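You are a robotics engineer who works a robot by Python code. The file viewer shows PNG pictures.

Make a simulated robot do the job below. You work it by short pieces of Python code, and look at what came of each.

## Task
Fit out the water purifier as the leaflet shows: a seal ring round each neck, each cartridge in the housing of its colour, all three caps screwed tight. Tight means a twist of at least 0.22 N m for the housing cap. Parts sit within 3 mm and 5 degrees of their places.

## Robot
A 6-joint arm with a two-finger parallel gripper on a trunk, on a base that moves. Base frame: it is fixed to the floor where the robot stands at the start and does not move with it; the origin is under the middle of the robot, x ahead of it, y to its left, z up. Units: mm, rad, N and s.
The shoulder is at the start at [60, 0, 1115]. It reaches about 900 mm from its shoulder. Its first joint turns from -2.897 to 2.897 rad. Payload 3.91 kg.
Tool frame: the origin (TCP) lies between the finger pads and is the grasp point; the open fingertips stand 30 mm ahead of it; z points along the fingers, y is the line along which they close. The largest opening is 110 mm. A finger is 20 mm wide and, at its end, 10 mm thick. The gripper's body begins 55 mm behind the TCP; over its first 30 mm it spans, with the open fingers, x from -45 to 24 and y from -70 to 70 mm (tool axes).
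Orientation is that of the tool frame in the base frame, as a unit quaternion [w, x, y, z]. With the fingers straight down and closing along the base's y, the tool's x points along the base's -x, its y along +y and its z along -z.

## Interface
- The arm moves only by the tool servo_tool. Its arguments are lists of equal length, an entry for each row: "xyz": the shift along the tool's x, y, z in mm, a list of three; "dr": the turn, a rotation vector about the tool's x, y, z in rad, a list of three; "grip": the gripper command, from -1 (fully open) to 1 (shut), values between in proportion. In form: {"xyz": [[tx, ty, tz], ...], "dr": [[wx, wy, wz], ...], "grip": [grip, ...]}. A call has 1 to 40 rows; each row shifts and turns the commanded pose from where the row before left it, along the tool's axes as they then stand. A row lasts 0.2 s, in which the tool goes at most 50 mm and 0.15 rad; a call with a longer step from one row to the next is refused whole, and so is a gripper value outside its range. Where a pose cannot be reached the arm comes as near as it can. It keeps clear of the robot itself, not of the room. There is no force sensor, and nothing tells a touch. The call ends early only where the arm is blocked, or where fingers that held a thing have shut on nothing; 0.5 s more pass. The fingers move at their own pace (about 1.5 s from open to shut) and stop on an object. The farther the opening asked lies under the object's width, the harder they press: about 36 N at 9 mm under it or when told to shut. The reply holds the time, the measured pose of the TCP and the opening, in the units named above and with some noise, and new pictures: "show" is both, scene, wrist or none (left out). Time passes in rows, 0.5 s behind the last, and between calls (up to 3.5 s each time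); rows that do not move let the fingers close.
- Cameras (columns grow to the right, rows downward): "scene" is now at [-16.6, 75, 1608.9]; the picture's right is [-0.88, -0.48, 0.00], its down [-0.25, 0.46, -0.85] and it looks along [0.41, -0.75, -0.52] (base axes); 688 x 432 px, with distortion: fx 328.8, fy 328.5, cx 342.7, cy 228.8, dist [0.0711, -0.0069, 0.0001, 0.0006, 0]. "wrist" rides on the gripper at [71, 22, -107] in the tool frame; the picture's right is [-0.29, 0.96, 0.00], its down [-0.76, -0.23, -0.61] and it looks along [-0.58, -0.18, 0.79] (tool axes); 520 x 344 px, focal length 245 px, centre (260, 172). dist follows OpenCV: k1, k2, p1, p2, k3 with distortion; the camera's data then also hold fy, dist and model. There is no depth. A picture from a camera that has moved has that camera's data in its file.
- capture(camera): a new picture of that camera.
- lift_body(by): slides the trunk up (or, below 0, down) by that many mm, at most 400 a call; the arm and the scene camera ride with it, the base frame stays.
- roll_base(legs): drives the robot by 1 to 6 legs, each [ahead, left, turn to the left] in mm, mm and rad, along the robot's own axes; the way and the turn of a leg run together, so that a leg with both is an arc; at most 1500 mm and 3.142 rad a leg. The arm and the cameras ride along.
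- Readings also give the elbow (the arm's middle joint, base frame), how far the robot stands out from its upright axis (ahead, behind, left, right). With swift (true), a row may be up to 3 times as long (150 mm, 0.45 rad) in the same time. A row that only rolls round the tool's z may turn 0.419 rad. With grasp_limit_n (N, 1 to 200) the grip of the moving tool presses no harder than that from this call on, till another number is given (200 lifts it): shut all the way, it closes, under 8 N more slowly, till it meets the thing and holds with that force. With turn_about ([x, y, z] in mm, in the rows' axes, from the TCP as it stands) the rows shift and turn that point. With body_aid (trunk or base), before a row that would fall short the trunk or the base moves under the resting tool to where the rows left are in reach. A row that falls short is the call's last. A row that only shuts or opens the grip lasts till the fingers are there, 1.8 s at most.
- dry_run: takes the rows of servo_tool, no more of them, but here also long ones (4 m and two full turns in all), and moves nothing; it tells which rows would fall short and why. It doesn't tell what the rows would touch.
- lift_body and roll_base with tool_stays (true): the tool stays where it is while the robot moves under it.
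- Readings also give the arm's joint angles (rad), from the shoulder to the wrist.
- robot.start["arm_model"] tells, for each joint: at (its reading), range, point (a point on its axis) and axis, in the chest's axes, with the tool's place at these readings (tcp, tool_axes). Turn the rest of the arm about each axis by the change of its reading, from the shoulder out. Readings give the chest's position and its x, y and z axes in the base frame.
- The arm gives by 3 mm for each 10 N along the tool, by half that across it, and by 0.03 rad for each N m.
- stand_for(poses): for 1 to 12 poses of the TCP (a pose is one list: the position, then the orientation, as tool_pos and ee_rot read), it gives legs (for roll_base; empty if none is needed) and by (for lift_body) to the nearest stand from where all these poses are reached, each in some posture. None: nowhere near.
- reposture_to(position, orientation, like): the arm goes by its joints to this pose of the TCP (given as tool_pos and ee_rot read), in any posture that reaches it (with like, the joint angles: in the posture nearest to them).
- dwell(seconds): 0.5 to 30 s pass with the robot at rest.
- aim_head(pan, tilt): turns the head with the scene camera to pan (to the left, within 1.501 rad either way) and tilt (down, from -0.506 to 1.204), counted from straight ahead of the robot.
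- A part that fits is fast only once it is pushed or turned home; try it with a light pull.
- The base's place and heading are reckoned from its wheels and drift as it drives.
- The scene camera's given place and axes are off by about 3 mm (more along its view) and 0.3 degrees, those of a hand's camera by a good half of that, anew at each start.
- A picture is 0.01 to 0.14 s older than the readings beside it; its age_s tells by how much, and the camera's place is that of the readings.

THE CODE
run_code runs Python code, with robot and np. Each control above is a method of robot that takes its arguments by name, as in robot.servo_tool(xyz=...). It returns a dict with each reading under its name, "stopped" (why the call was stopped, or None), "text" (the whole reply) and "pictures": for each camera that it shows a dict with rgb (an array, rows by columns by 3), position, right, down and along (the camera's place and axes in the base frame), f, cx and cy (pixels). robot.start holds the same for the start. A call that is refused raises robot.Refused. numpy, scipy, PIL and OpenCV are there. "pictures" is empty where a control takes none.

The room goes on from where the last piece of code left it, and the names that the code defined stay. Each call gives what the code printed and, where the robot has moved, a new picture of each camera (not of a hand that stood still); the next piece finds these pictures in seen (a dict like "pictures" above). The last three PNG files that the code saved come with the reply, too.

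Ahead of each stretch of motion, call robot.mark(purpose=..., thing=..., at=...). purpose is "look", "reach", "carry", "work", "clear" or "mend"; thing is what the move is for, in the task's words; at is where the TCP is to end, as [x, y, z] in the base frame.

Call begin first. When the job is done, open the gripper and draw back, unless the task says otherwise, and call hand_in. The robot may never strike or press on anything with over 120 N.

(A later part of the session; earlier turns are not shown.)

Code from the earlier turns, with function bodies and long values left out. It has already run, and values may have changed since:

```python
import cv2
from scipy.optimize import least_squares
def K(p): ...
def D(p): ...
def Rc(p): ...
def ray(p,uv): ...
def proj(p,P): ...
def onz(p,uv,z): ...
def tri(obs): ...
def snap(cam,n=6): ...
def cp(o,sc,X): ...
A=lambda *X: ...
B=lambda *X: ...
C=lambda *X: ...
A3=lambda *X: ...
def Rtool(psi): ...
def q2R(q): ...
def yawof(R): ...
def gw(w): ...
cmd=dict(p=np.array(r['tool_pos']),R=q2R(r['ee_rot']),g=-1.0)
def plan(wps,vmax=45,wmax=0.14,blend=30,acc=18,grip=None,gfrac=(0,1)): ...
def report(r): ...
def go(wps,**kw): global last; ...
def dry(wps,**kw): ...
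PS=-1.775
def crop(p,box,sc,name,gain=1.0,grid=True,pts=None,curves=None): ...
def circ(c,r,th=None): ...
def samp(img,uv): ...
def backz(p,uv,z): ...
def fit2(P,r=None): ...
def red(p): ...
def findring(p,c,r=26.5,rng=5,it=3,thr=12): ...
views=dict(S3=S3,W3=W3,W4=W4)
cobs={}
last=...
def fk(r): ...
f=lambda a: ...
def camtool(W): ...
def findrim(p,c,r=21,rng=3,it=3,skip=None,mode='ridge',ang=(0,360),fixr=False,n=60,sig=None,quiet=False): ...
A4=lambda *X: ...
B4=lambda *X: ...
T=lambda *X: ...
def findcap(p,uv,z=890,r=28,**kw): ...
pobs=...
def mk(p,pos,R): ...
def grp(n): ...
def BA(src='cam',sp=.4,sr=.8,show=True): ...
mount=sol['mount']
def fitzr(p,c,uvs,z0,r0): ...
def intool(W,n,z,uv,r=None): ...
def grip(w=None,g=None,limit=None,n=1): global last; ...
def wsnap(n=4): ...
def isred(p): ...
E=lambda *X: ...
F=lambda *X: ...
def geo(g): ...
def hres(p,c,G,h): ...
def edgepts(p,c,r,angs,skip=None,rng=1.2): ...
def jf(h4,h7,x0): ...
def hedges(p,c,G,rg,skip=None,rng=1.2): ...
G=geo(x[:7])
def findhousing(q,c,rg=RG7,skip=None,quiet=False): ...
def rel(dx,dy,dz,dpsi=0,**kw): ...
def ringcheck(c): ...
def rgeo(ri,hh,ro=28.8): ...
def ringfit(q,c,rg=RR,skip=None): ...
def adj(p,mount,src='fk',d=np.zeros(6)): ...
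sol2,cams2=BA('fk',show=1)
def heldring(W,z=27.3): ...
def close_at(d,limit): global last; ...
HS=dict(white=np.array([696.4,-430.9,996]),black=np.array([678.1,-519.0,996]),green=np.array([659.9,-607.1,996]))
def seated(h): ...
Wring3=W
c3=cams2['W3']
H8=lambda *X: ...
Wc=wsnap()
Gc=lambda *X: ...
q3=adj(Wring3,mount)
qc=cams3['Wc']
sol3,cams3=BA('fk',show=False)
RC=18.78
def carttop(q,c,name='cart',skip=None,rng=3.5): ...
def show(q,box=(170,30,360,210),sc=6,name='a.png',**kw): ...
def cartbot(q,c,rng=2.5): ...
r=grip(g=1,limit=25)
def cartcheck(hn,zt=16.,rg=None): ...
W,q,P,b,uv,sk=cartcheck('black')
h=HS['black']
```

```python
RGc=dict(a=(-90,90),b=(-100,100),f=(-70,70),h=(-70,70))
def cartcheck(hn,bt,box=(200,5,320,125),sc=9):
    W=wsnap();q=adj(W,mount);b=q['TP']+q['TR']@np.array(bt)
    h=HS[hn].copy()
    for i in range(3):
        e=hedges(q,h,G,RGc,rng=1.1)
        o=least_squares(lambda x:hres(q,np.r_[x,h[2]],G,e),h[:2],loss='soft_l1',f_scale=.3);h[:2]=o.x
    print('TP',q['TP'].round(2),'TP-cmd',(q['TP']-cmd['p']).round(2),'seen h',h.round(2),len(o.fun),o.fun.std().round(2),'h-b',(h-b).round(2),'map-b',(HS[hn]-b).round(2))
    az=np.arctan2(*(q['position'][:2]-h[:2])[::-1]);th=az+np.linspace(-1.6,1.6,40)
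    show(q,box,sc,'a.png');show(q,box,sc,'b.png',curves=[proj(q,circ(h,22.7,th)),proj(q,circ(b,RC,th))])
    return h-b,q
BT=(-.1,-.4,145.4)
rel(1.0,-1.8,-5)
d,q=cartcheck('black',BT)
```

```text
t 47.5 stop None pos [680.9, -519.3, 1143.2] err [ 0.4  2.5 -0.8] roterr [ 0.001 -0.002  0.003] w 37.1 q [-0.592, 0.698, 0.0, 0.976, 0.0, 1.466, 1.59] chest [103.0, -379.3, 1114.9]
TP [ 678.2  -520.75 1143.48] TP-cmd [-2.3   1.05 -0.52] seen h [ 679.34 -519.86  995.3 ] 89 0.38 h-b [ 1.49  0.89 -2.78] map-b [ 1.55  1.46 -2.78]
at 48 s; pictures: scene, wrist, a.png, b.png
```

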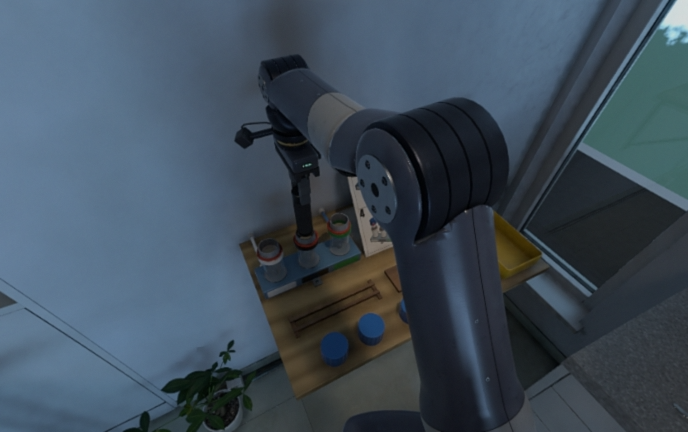

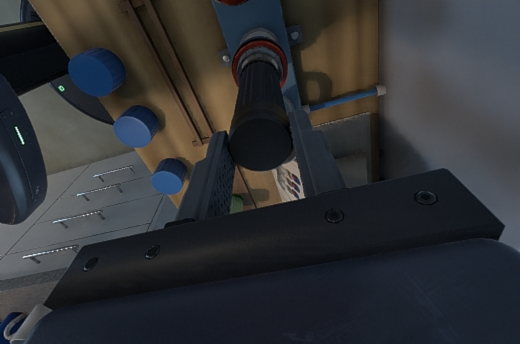

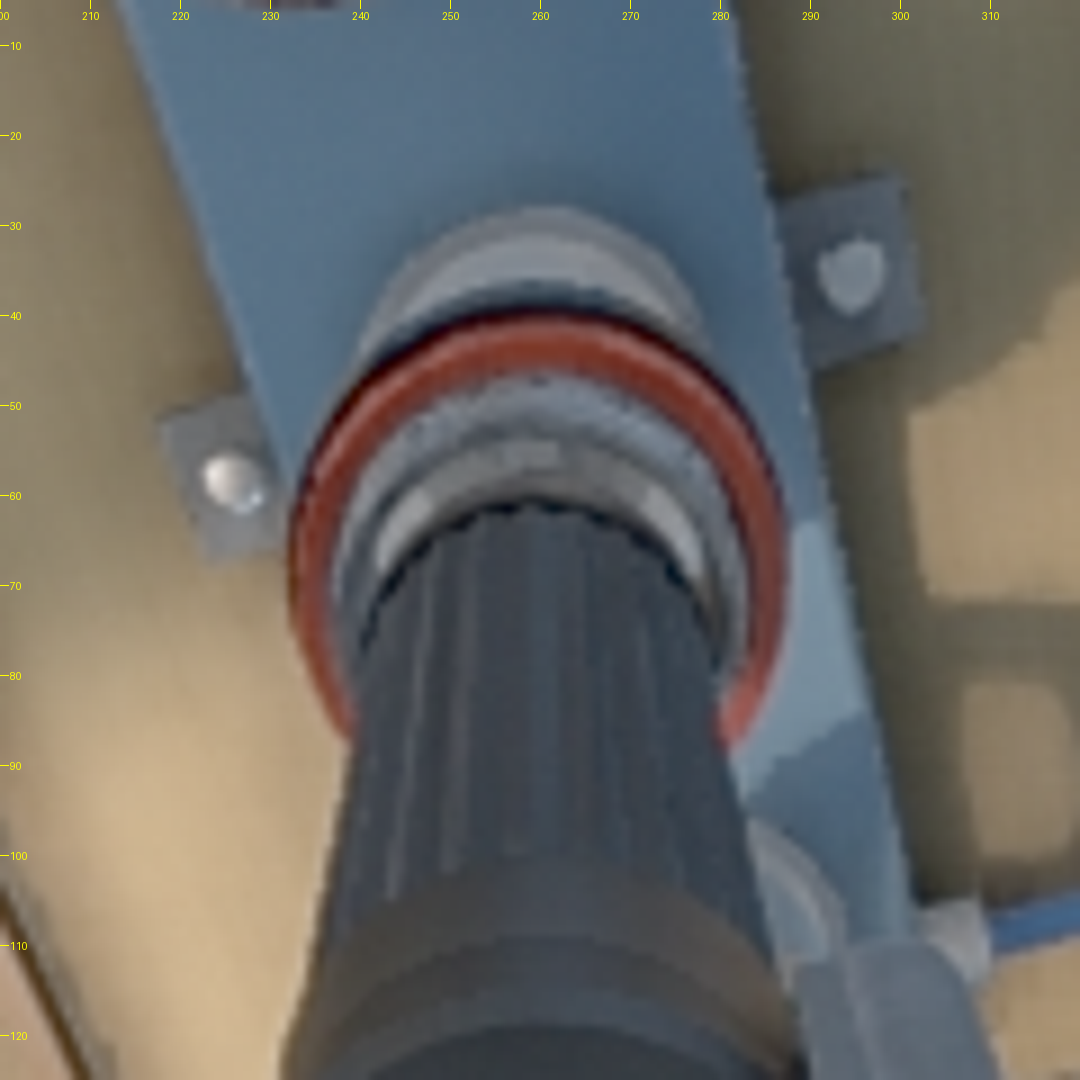

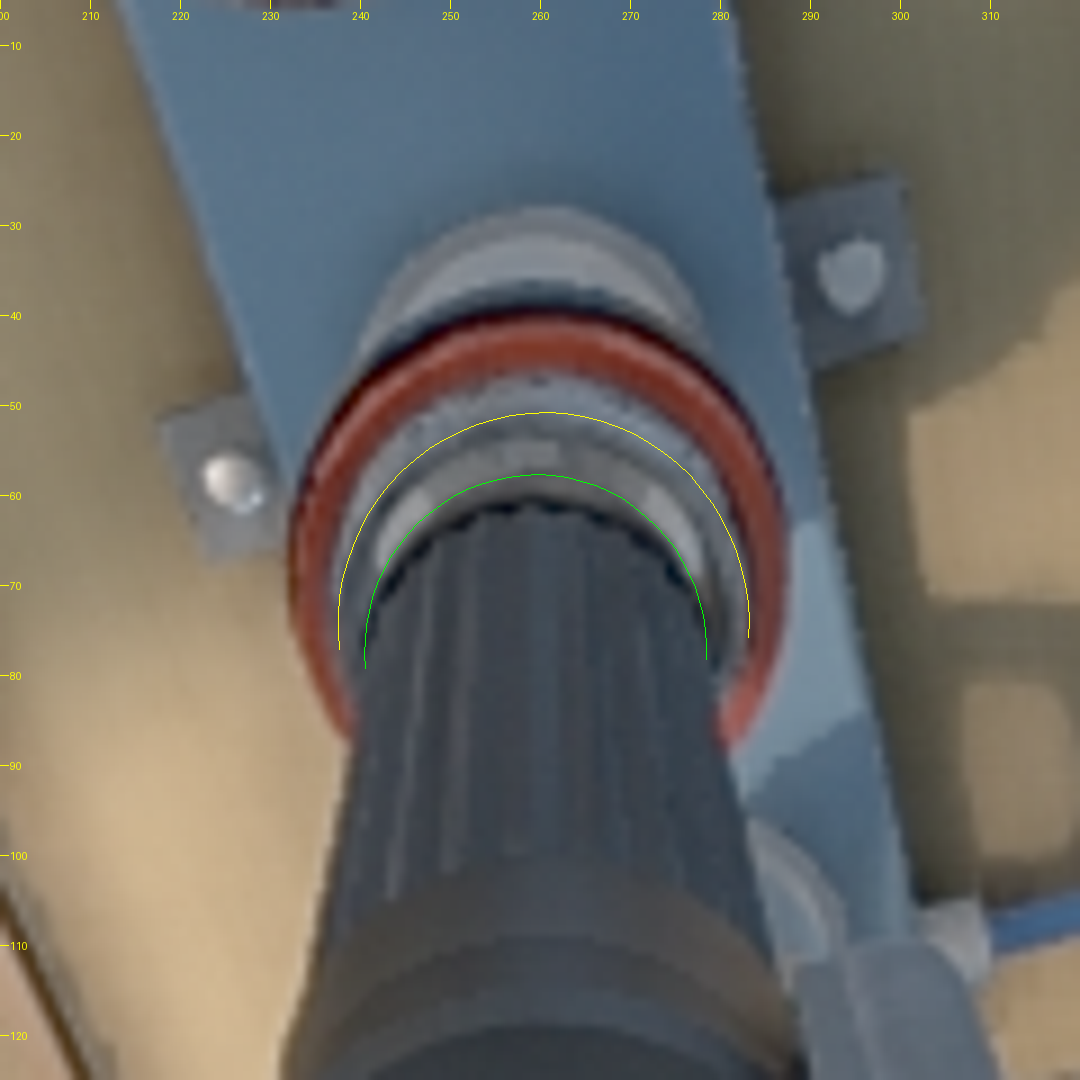

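```python
def zerr(): 
    f_=fk(last)[0];print('   fk',f_.round(2),'fk-cmd',(f_-cmd['p']).round(2));return f_[2]-cmd['p'][2]
p=cmd['p']+[.6,.7,0]
go([(p[0],p[1],p[2]-1.5,PS),(p[0],p[1],p[2]-10,PS)],blend=1,vmax=5,acc=3)
e=zerr();assert e<2.5
go([(680.3,-520.3,1034.5,PS)],vmax=22,acc=7)
e=zerr()
W=wsnap();q=adj(W,mount);P,uv=carttop(q,q['TP']+q['TR']@[0,-.5,16],rng=2)
show(q,pts=uv);crop(snap('scene'),(240,150,380,290),8,'c.png',1.7)
```

```text
t 48.8 stop None pos [680.1, -520.0, 1134.6] err [-1.   1.1  0.6] roterr [ 0.001 -0.002  0.003] w 37.1 q [-0.593, 0.705, 0.0, 0.993, 0.0, 1.442, 1.59] chest [102.9, -379.3, 1114.9]
   fk [ 678.63 -520.29 1134.06] fk-cmd [-2.47  0.81  0.06]
t 50.7 stop None pos [678.9, -519.4, 1034.6] err [-1.4  0.9  0.1] roterr [ 0.001 -0.002  0.003] w 37.1 q [-0.593, 0.799, 0.0, 1.145, 0.002, 1.194, 1.59] chest [103.1, -379.3, 1114.9]
   fk [ 678.6  -519.88 1034.62] fk-cmd [-1.7   0.42  0.12]
cart [ 678.38 -519.51 1018.11] 44 0.31 in tool [ 0.33 -0.32 16.5 ] TP [ 678.6  -519.88 1034.62] TP-cmd [-1.7   0.42  0.12]
at 51 s; pictures: scene, wrist, a.png, c.png
```

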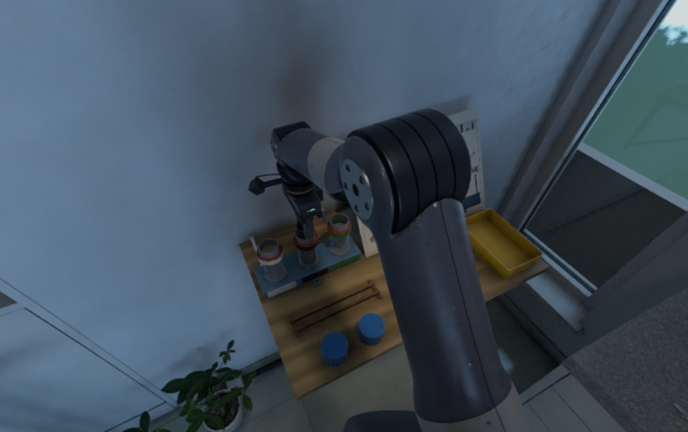

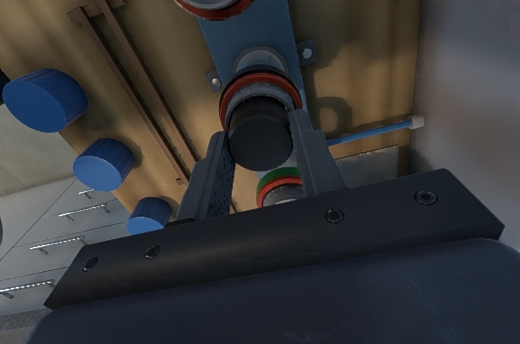

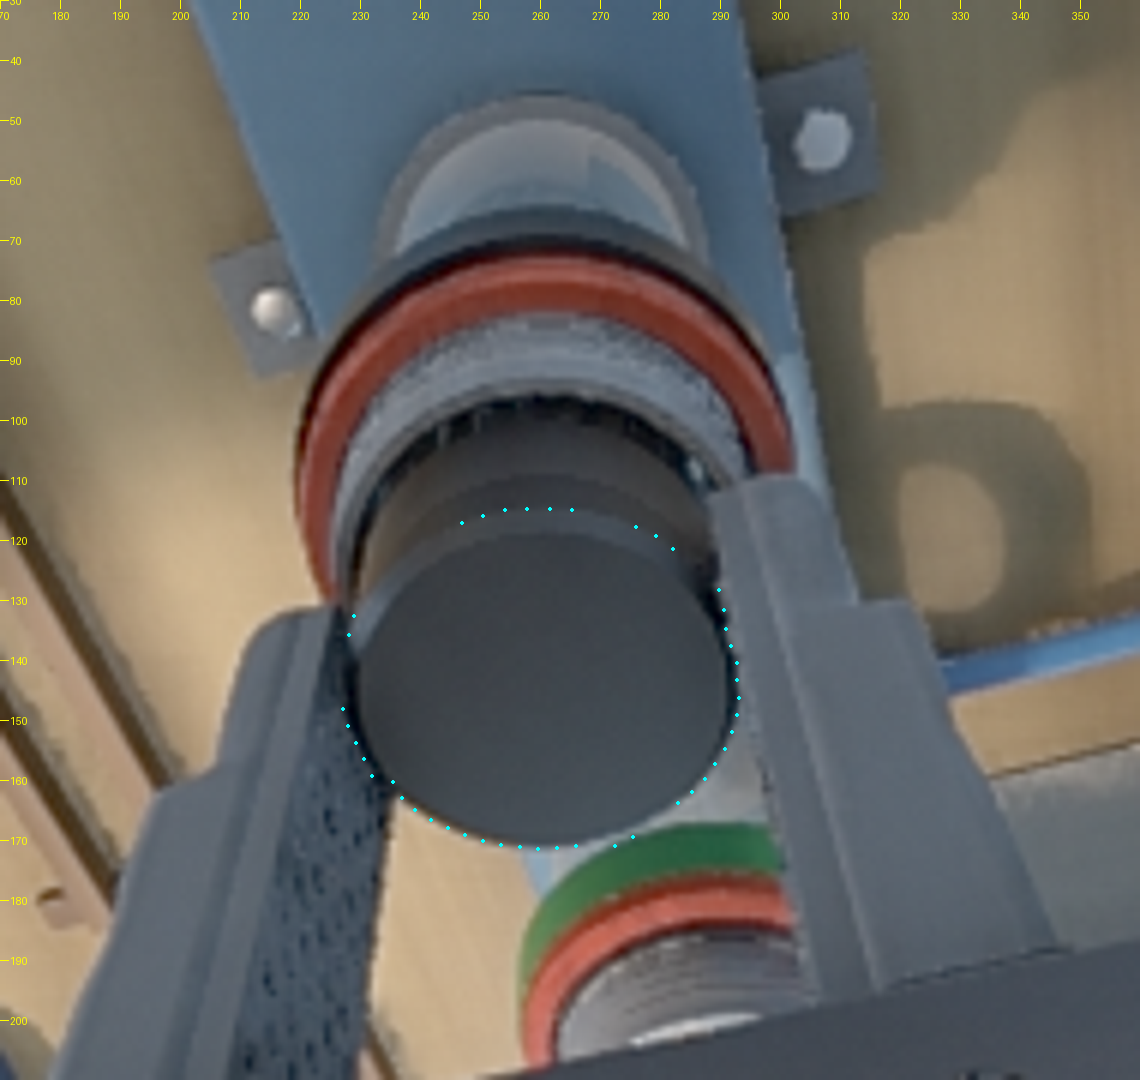

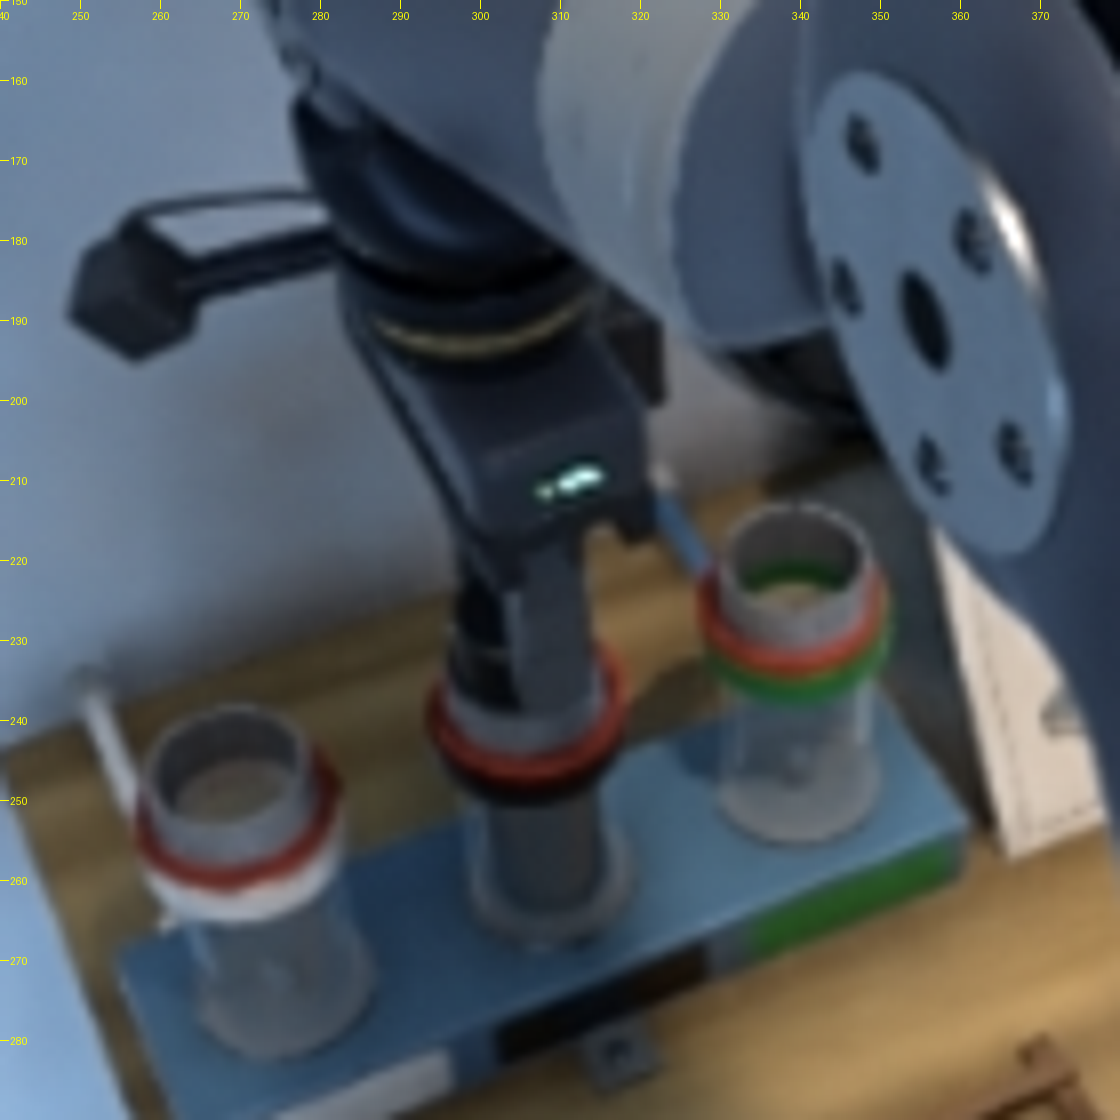

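```python
robot.mark(purpose="work",thing="black cartridge, press home",at=[679,-519.5,1031])
rel(.4,.2,-5,vmax=3,acc=3)
e=zerr()
W=wsnap();q=adj(W,mount);P,uv=carttop(q,q['TP']+q['TR']@[0,-.5,16],rng=2)
show(q,pts=uv)
```

```text
t 51.6 stop None pos [679.3, -518.2, 1032.6] err [-1.4  1.9  3.1] roterr [ 0.001 -0.004  0.003] w 37.1 q [-0.592, 0.803, 0.0, 1.143, 0.003, 1.19, 1.588] chest [101.5, -378.1, 1115.5]
   fk [ 678.15 -519.22 1034.05] fk-cmd [-2.55  0.88  4.55]
cart [ 677.81 -518.84 1017.28] 46 0.21 in tool [ 0.24 -0.42 16.78] TP [ 678.15 -519.22 1034.05] TP-cmd [-2.55  0.88  4.55]
at 52 s; pictures: scene, wrist, a.png
```

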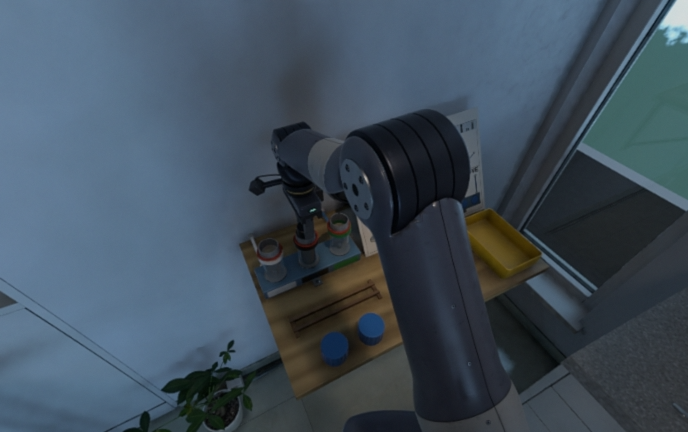

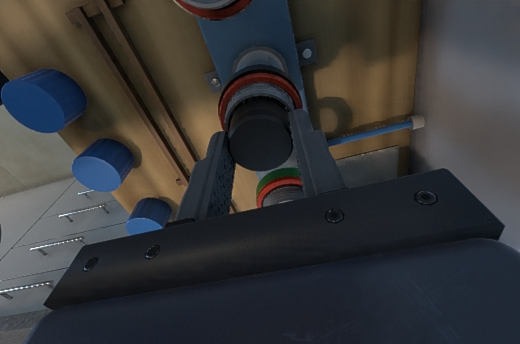

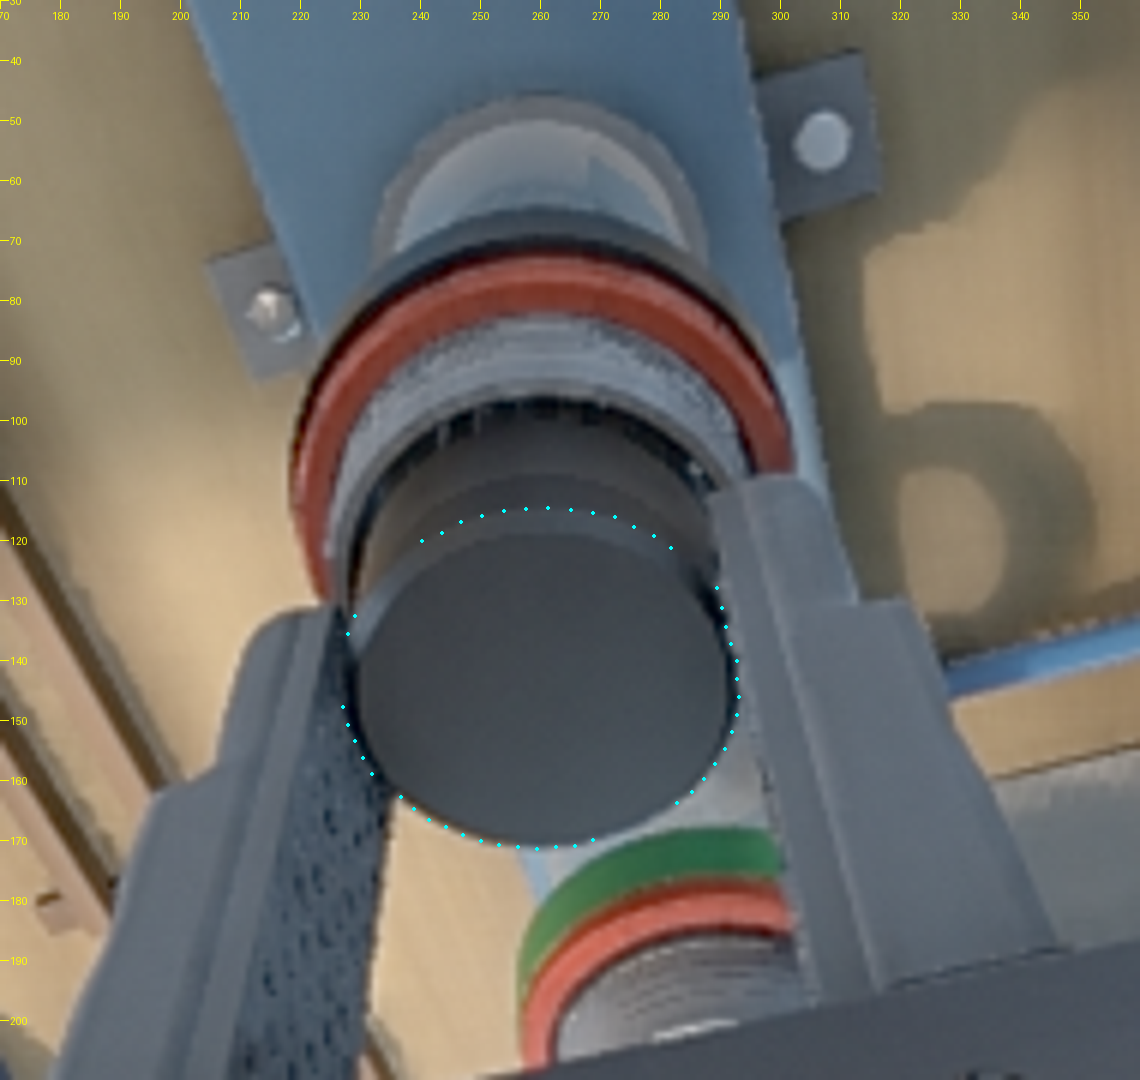

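```python
def release(up,w):
    global last
    d=np.array([0,0,up],float)
    r=robot.servo_tool(xyz=[(cmd['R'].T@d).tolist(),[0,0,0]],dr=[[0,0,0]]*2,grip=[cmd['g'],gw(w)])
    last=r;cmd['p']=cmd['p']+d;cmd['g']=gw(w);report(r);return r
robot.mark(purpose="clear",thing="black cartridge",at=[679,-519.5,1080])
r=release(4.5,56);assert r['gripper_width']>48
robot.mark(purpose="reach",thing="green cartridge",at=[489,-757,1005])
go([(680.5,-520,1085,PS),(489.6,-757.4,1066,PS),(489.6,-757.4,1004.3,PS)],blend=[28,32])
W=wsnap();q=adj(W,mount);P,uv=carttop(q,(488.7,-757,989));b,ub=cartbot(q,(P[0],P[1],859.5))
show(q,pts=np.vstack([uv,ub]));show(q,(340,0,520,200),6,'b.png')
```

```text
t 52.3 stop None pos [679.4, -518.3, 1032.6] err [-1.3  1.8 -1.4] roterr [ 0.003 -0.003  0.003] w 55.9 q [-0.592, 0.801, 0.0, 1.145, 0.002, 1.192, 1.588] chest [103.1, -379.1, 1115.0]
t 55.6 stop None pos [491.6, -758.6, 1002.3] err [ 2.  -1.2 -2. ] roterr [-0.003  0.003  0.003] w 55.9 q [-0.007, 0.705, 0.0, 1.426, -0.003, 1.011, 1.005] chest [102.7, -380.2, 1114.5]
cart [ 490.11 -755.49  989.34] 41 0.2 in tool [ 2.13 -0.73 12.83] TP [ 490.43 -757.71 1002.17] TP-cmd [ 0.83 -0.31 -2.13]
bottom [ 487.89 -757.41  859.5 ] 27 0.42 in tool [ -0.    -2.29 142.68]
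at 56 s; pictures: scene, wrist, a.png, b.png
```

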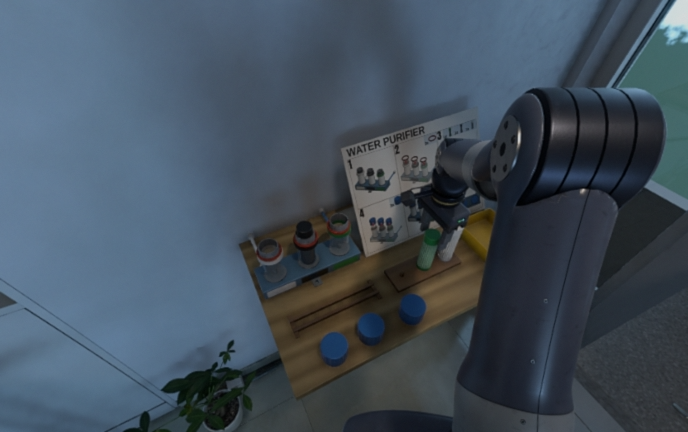

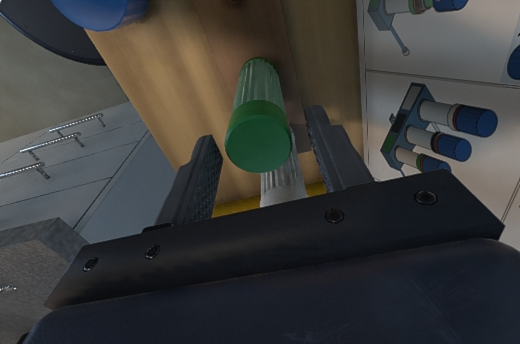

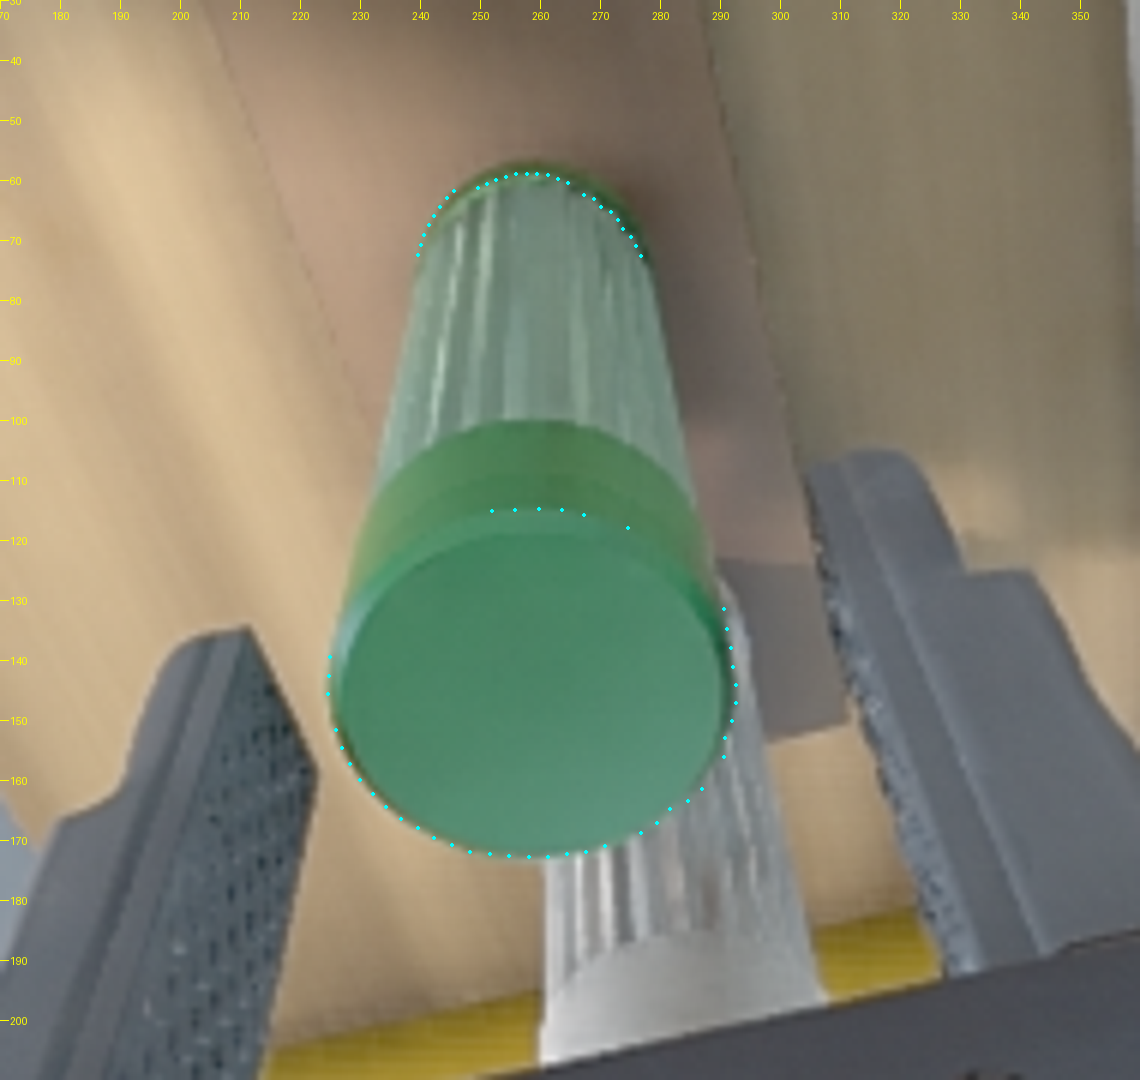

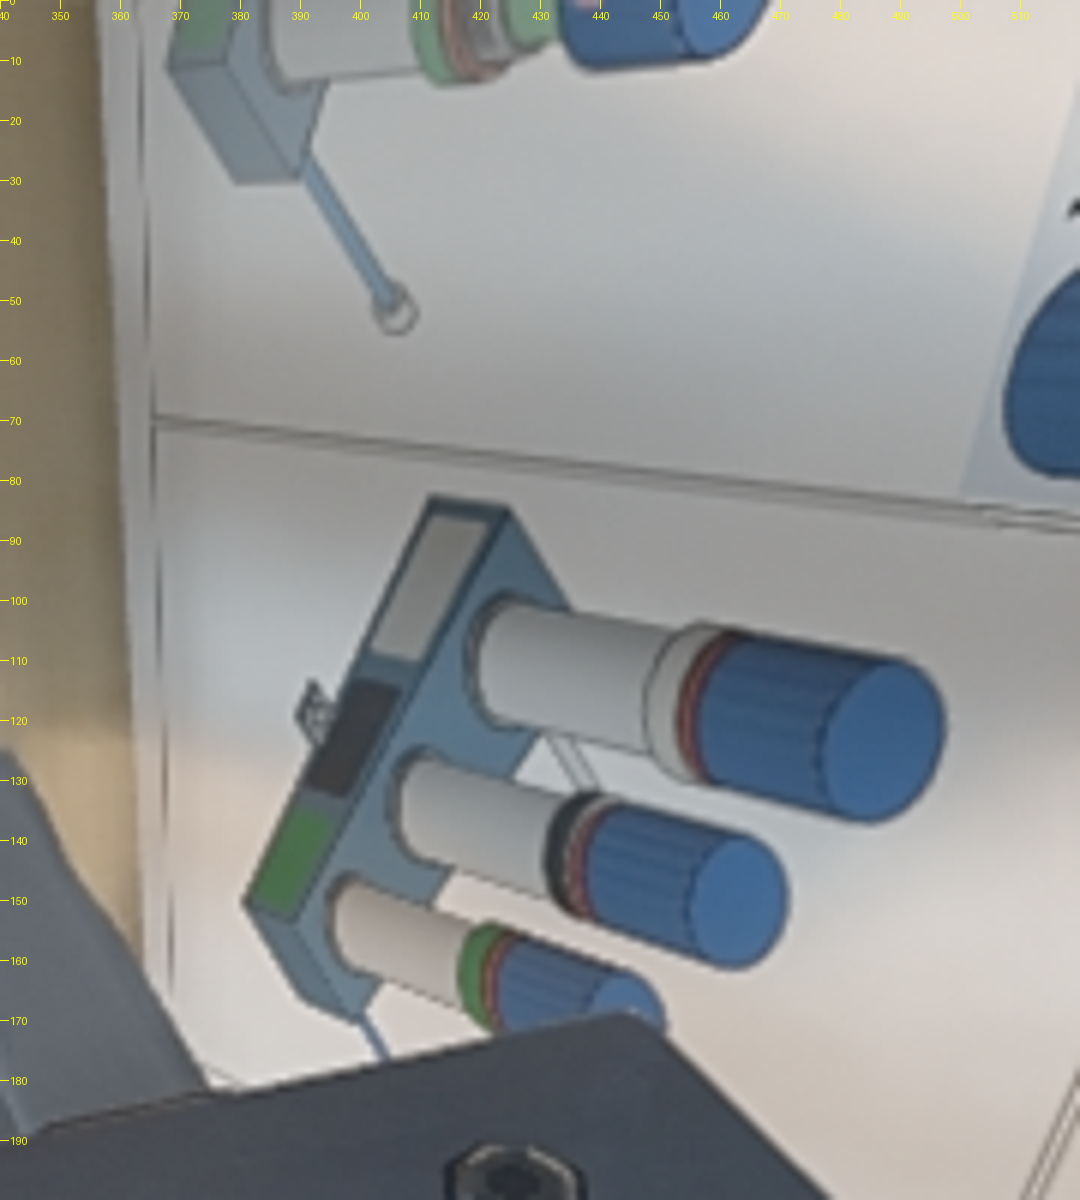

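```python
def close_at(d,limit):
    global last
    d=np.array(d,float);g0=cmd['g']
    r=robot.servo_tool(xyz=[(cmd['R'].T@d).tolist(),[0,0,0]],dr=[[0,0,0]]*2,grip=[g0+.07,1],grasp_limit_n=limit)
    last=r;cmd['p']=cmd['p']+d;cmd['g']=1.;report(r);return r
r=close_at([-.2,1.8,1.5],25)
assert 33<r['gripper_width']<39
W=wsnap();q=adj(W,mount);P,uv=carttop(q,P,rng=2);b,ub=cartbot(q,(P[0]-.5,P[1]-.5,859.5),rng=1.3)
show(q,pts=np.vstack([uv,ub]),name='c.png')
BT=q['TR'].T@(b-q['TP']);ZT=(q['TP']-P)[2]
robot.mark(purpose="carry",thing="green cartridge into the green housing",at=[661,-607,1033])
go([(489.5,-755.6,1178,PS),(662,-608.3,1172,PS),(662,-608.3,995.3+BT[2]+6,PS)],blend=[65,18])
d,q=cartcheck('green',BT)
```

```text
t 56.7 stop None pos [490.4, -755.2, 1003.7] err [ 1.   0.4 -2.1] roterr [0.002 0.004 0.002] w 37.1 q [-0.007, 0.698, 0.0, 1.431, -0.002, 1.016, 1.007] chest [102.7, -380.2, 1114.5]
cart [ 488.61 -756.4   988.91] 47 0.45 in tool [-0.5  -0.15 15.28] TP [ 488.9  -755.94 1004.19] TP-cmd [-0.5  -0.34 -1.61]
bottom [ 487.89 -756.82  859.5 ] 26 0.35 in tool [ -0.95  -0.39 144.7 ]
t 60.3 stop None pos [663.1, -607.2, 1144.6] err [ 1.1    1.1   -1.397] roterr [0.001 0.006 0.002] w 37.1 q [-0.431, 0.726, 0.0, 0.927, -0.002, 1.494, 1.428] chest [103.1, -379.8, 1114.5]
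TP [ 663.01 -608.58 1143.97] TP-cmd [ 1.01 -0.28 -2.02] seen h [ 661.11 -607.27  995.2 ] 92 0.43 h-b [-0.35  2.16 -4.08] map-b [-0.26  2.03 -4.08]
at 60 s; pictures: scene, wrist, c.png, a.png, b.png
```

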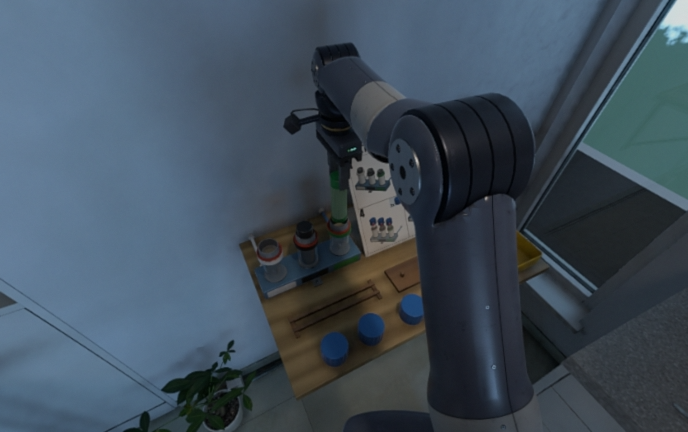

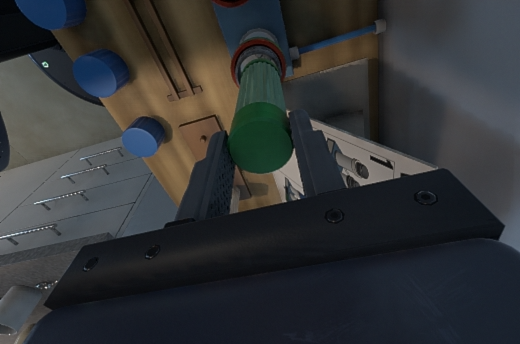

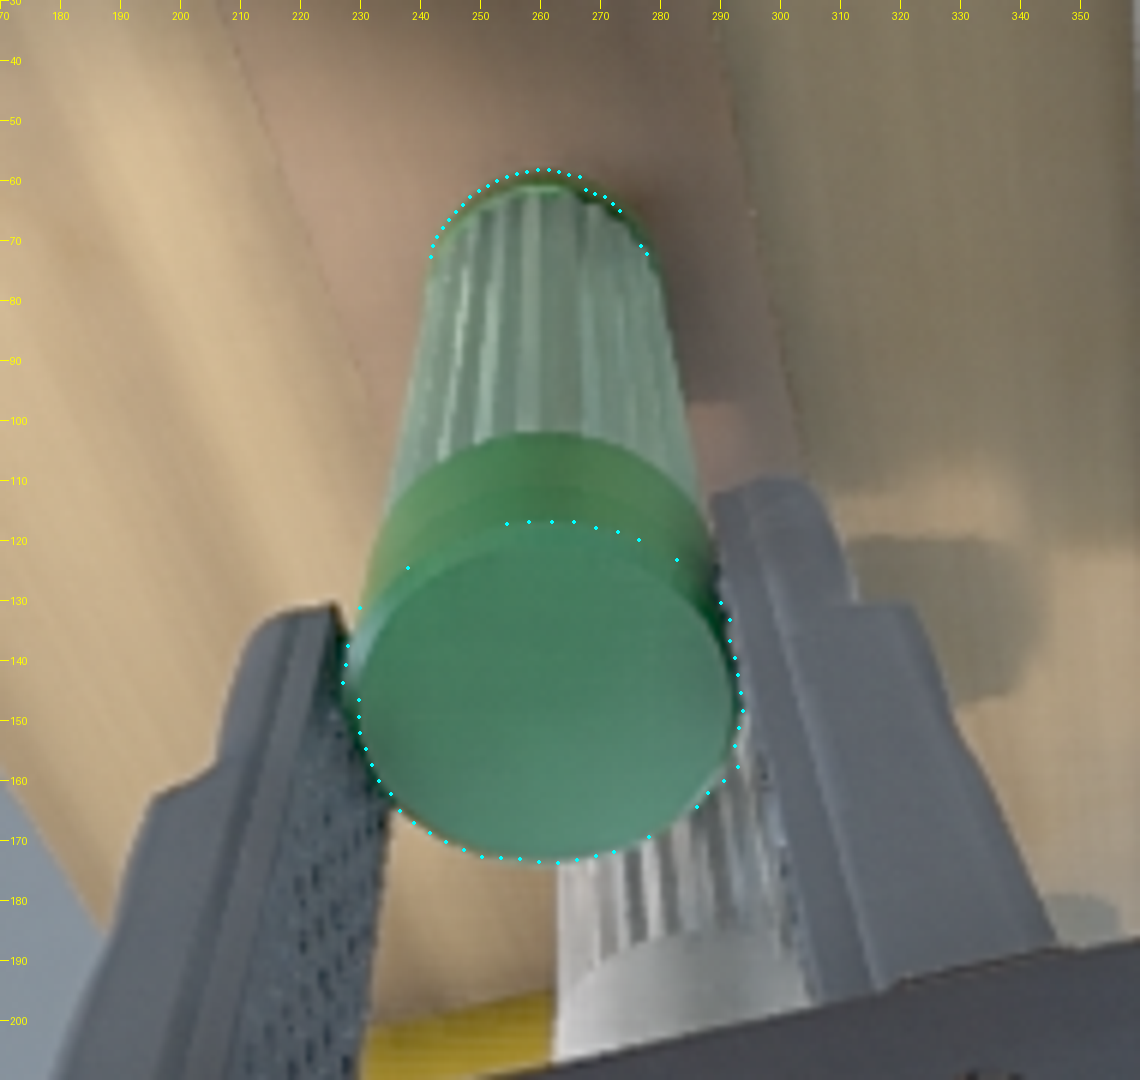

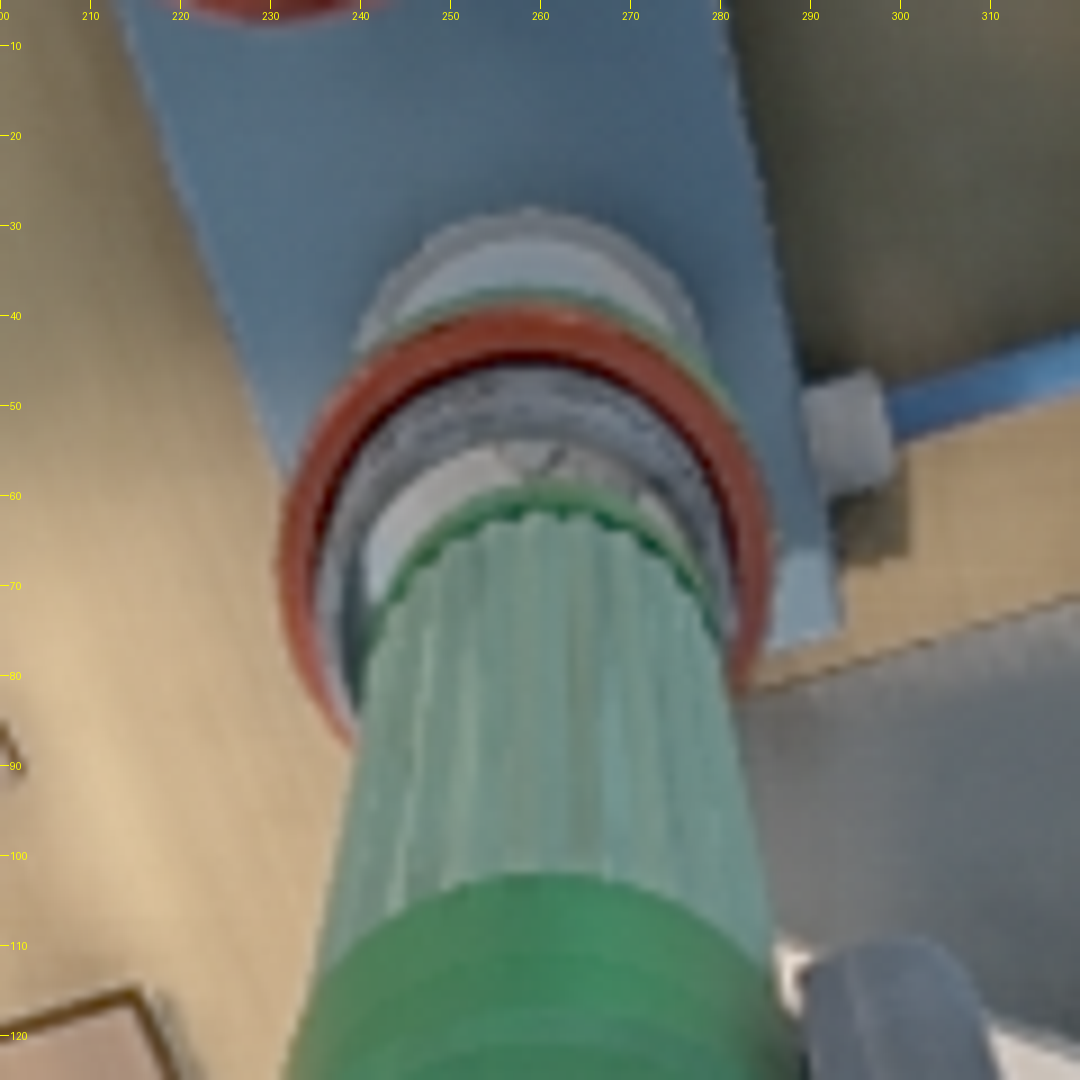

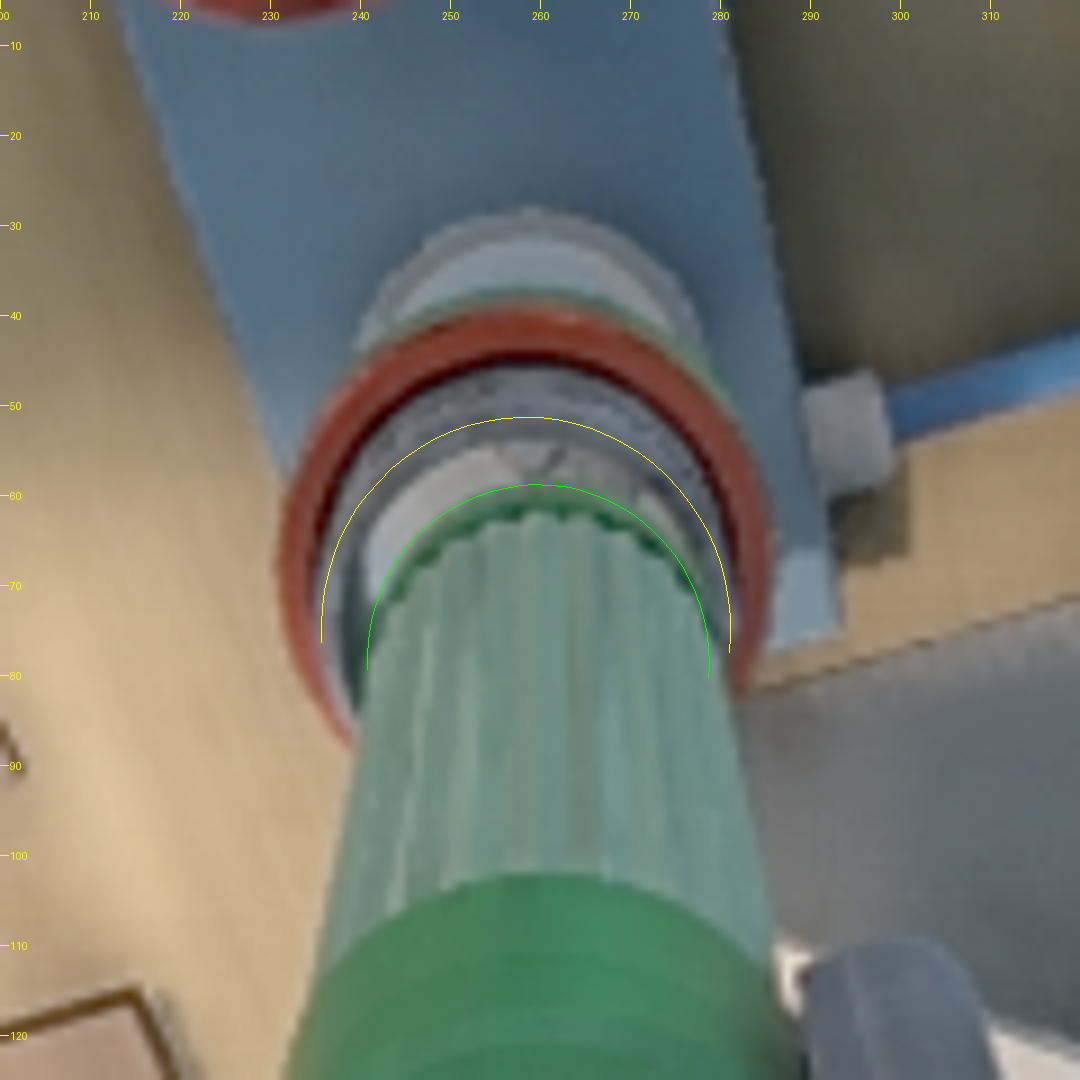

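```python
BT=BT+[.5,.7,0]
rel(-1,1.7,-2)
d,q=cartcheck('green',BT)
def insert(hn,d,q,BT):
    assert np.hypot(*d[:2])<1.6
    p=cmd['p']+[d[0]*.6,d[1]*.6,0];e0=q['TP'][2]-cmd['p'][2]
    go([(p[0],p[1],p[2]-1.5,PS),(p[0],p[1],p[2]-9,PS)],blend=1,vmax=5,acc=4)
    e=zerr();assert e-e0<2.5
    go([(p[0],p[1],888.7+BT[2]-e-3.5,PS)],vmax=22,acc=6)
    e2=zerr();print('pressed by',e2-e)
    W=wsnap();q=adj(W,mount);P,uv=carttop(q,q['TP']+q['TR']@[0,-.5,BT[2]-129.4],rng=2);print('top-housing',P-HS[hn])
    show(q,pts=uv,name='c.png')
insert('green',d,q,BT)
```

```text
t 60.7 stop None pos [661.4, -607.7, 1142.6] err [ 0.4   -1.1   -1.397] roterr [0.001 0.006 0.002] w 37.1 q [-0.431, 0.721, 0.0, 0.939, -0.002, 1.485, 1.429] chest [103.1, -379.8, 1114.5]
TP [ 661.63 -608.09 1142.8 ] TP-cmd [ 0.63 -1.49 -1.2 ] seen h [ 661.07 -607.89  995.2 ] 87 0.41 h-b [ 0.27  0.75 -2.9 ] map-b [ 0.4   1.24 -2.9 ]
t 61.6 stop None pos [662.1, -606.5, 1134.1] err [ 0.94  -0.35  -0.897] roterr [0.001 0.006 0.002] w 37.1 q [-0.433, 0.724, 0.0, 0.956, -0.002, 1.464, 1.431] chest [103.1, -379.8, 1114.5]
   fk [ 661.83 -606.99 1135.46] fk-cmd [ 0.67 -0.84  0.46]
t 63.6 stop None pos [661.7, -605.4, 1032.8] err [0.54  0.75  3.364] roterr [-0.001  0.002  0.004] w 37.1 q [-0.431, 0.817, 0.0, 1.124, -0.002, 1.201, 1.429] chest [103.2, -379.8, 1114.6]
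   fk [ 659.84 -607.43 1030.87] fk-cmd [-1.32 -1.28  1.43]
pressed by 0.9741496681324406
cart [ 659.38 -607.81 1015.59] 45 0.21 in tool [-0.43 -0.34 15.29] TP [ 659.84 -607.43 1030.87] TP-cmd [-1.32 -1.28  1.43]
top-housing [-1.816 -0.41  20.386]
at 64 s; pictures: scene, wrist, a.png, b.png, c.png
```

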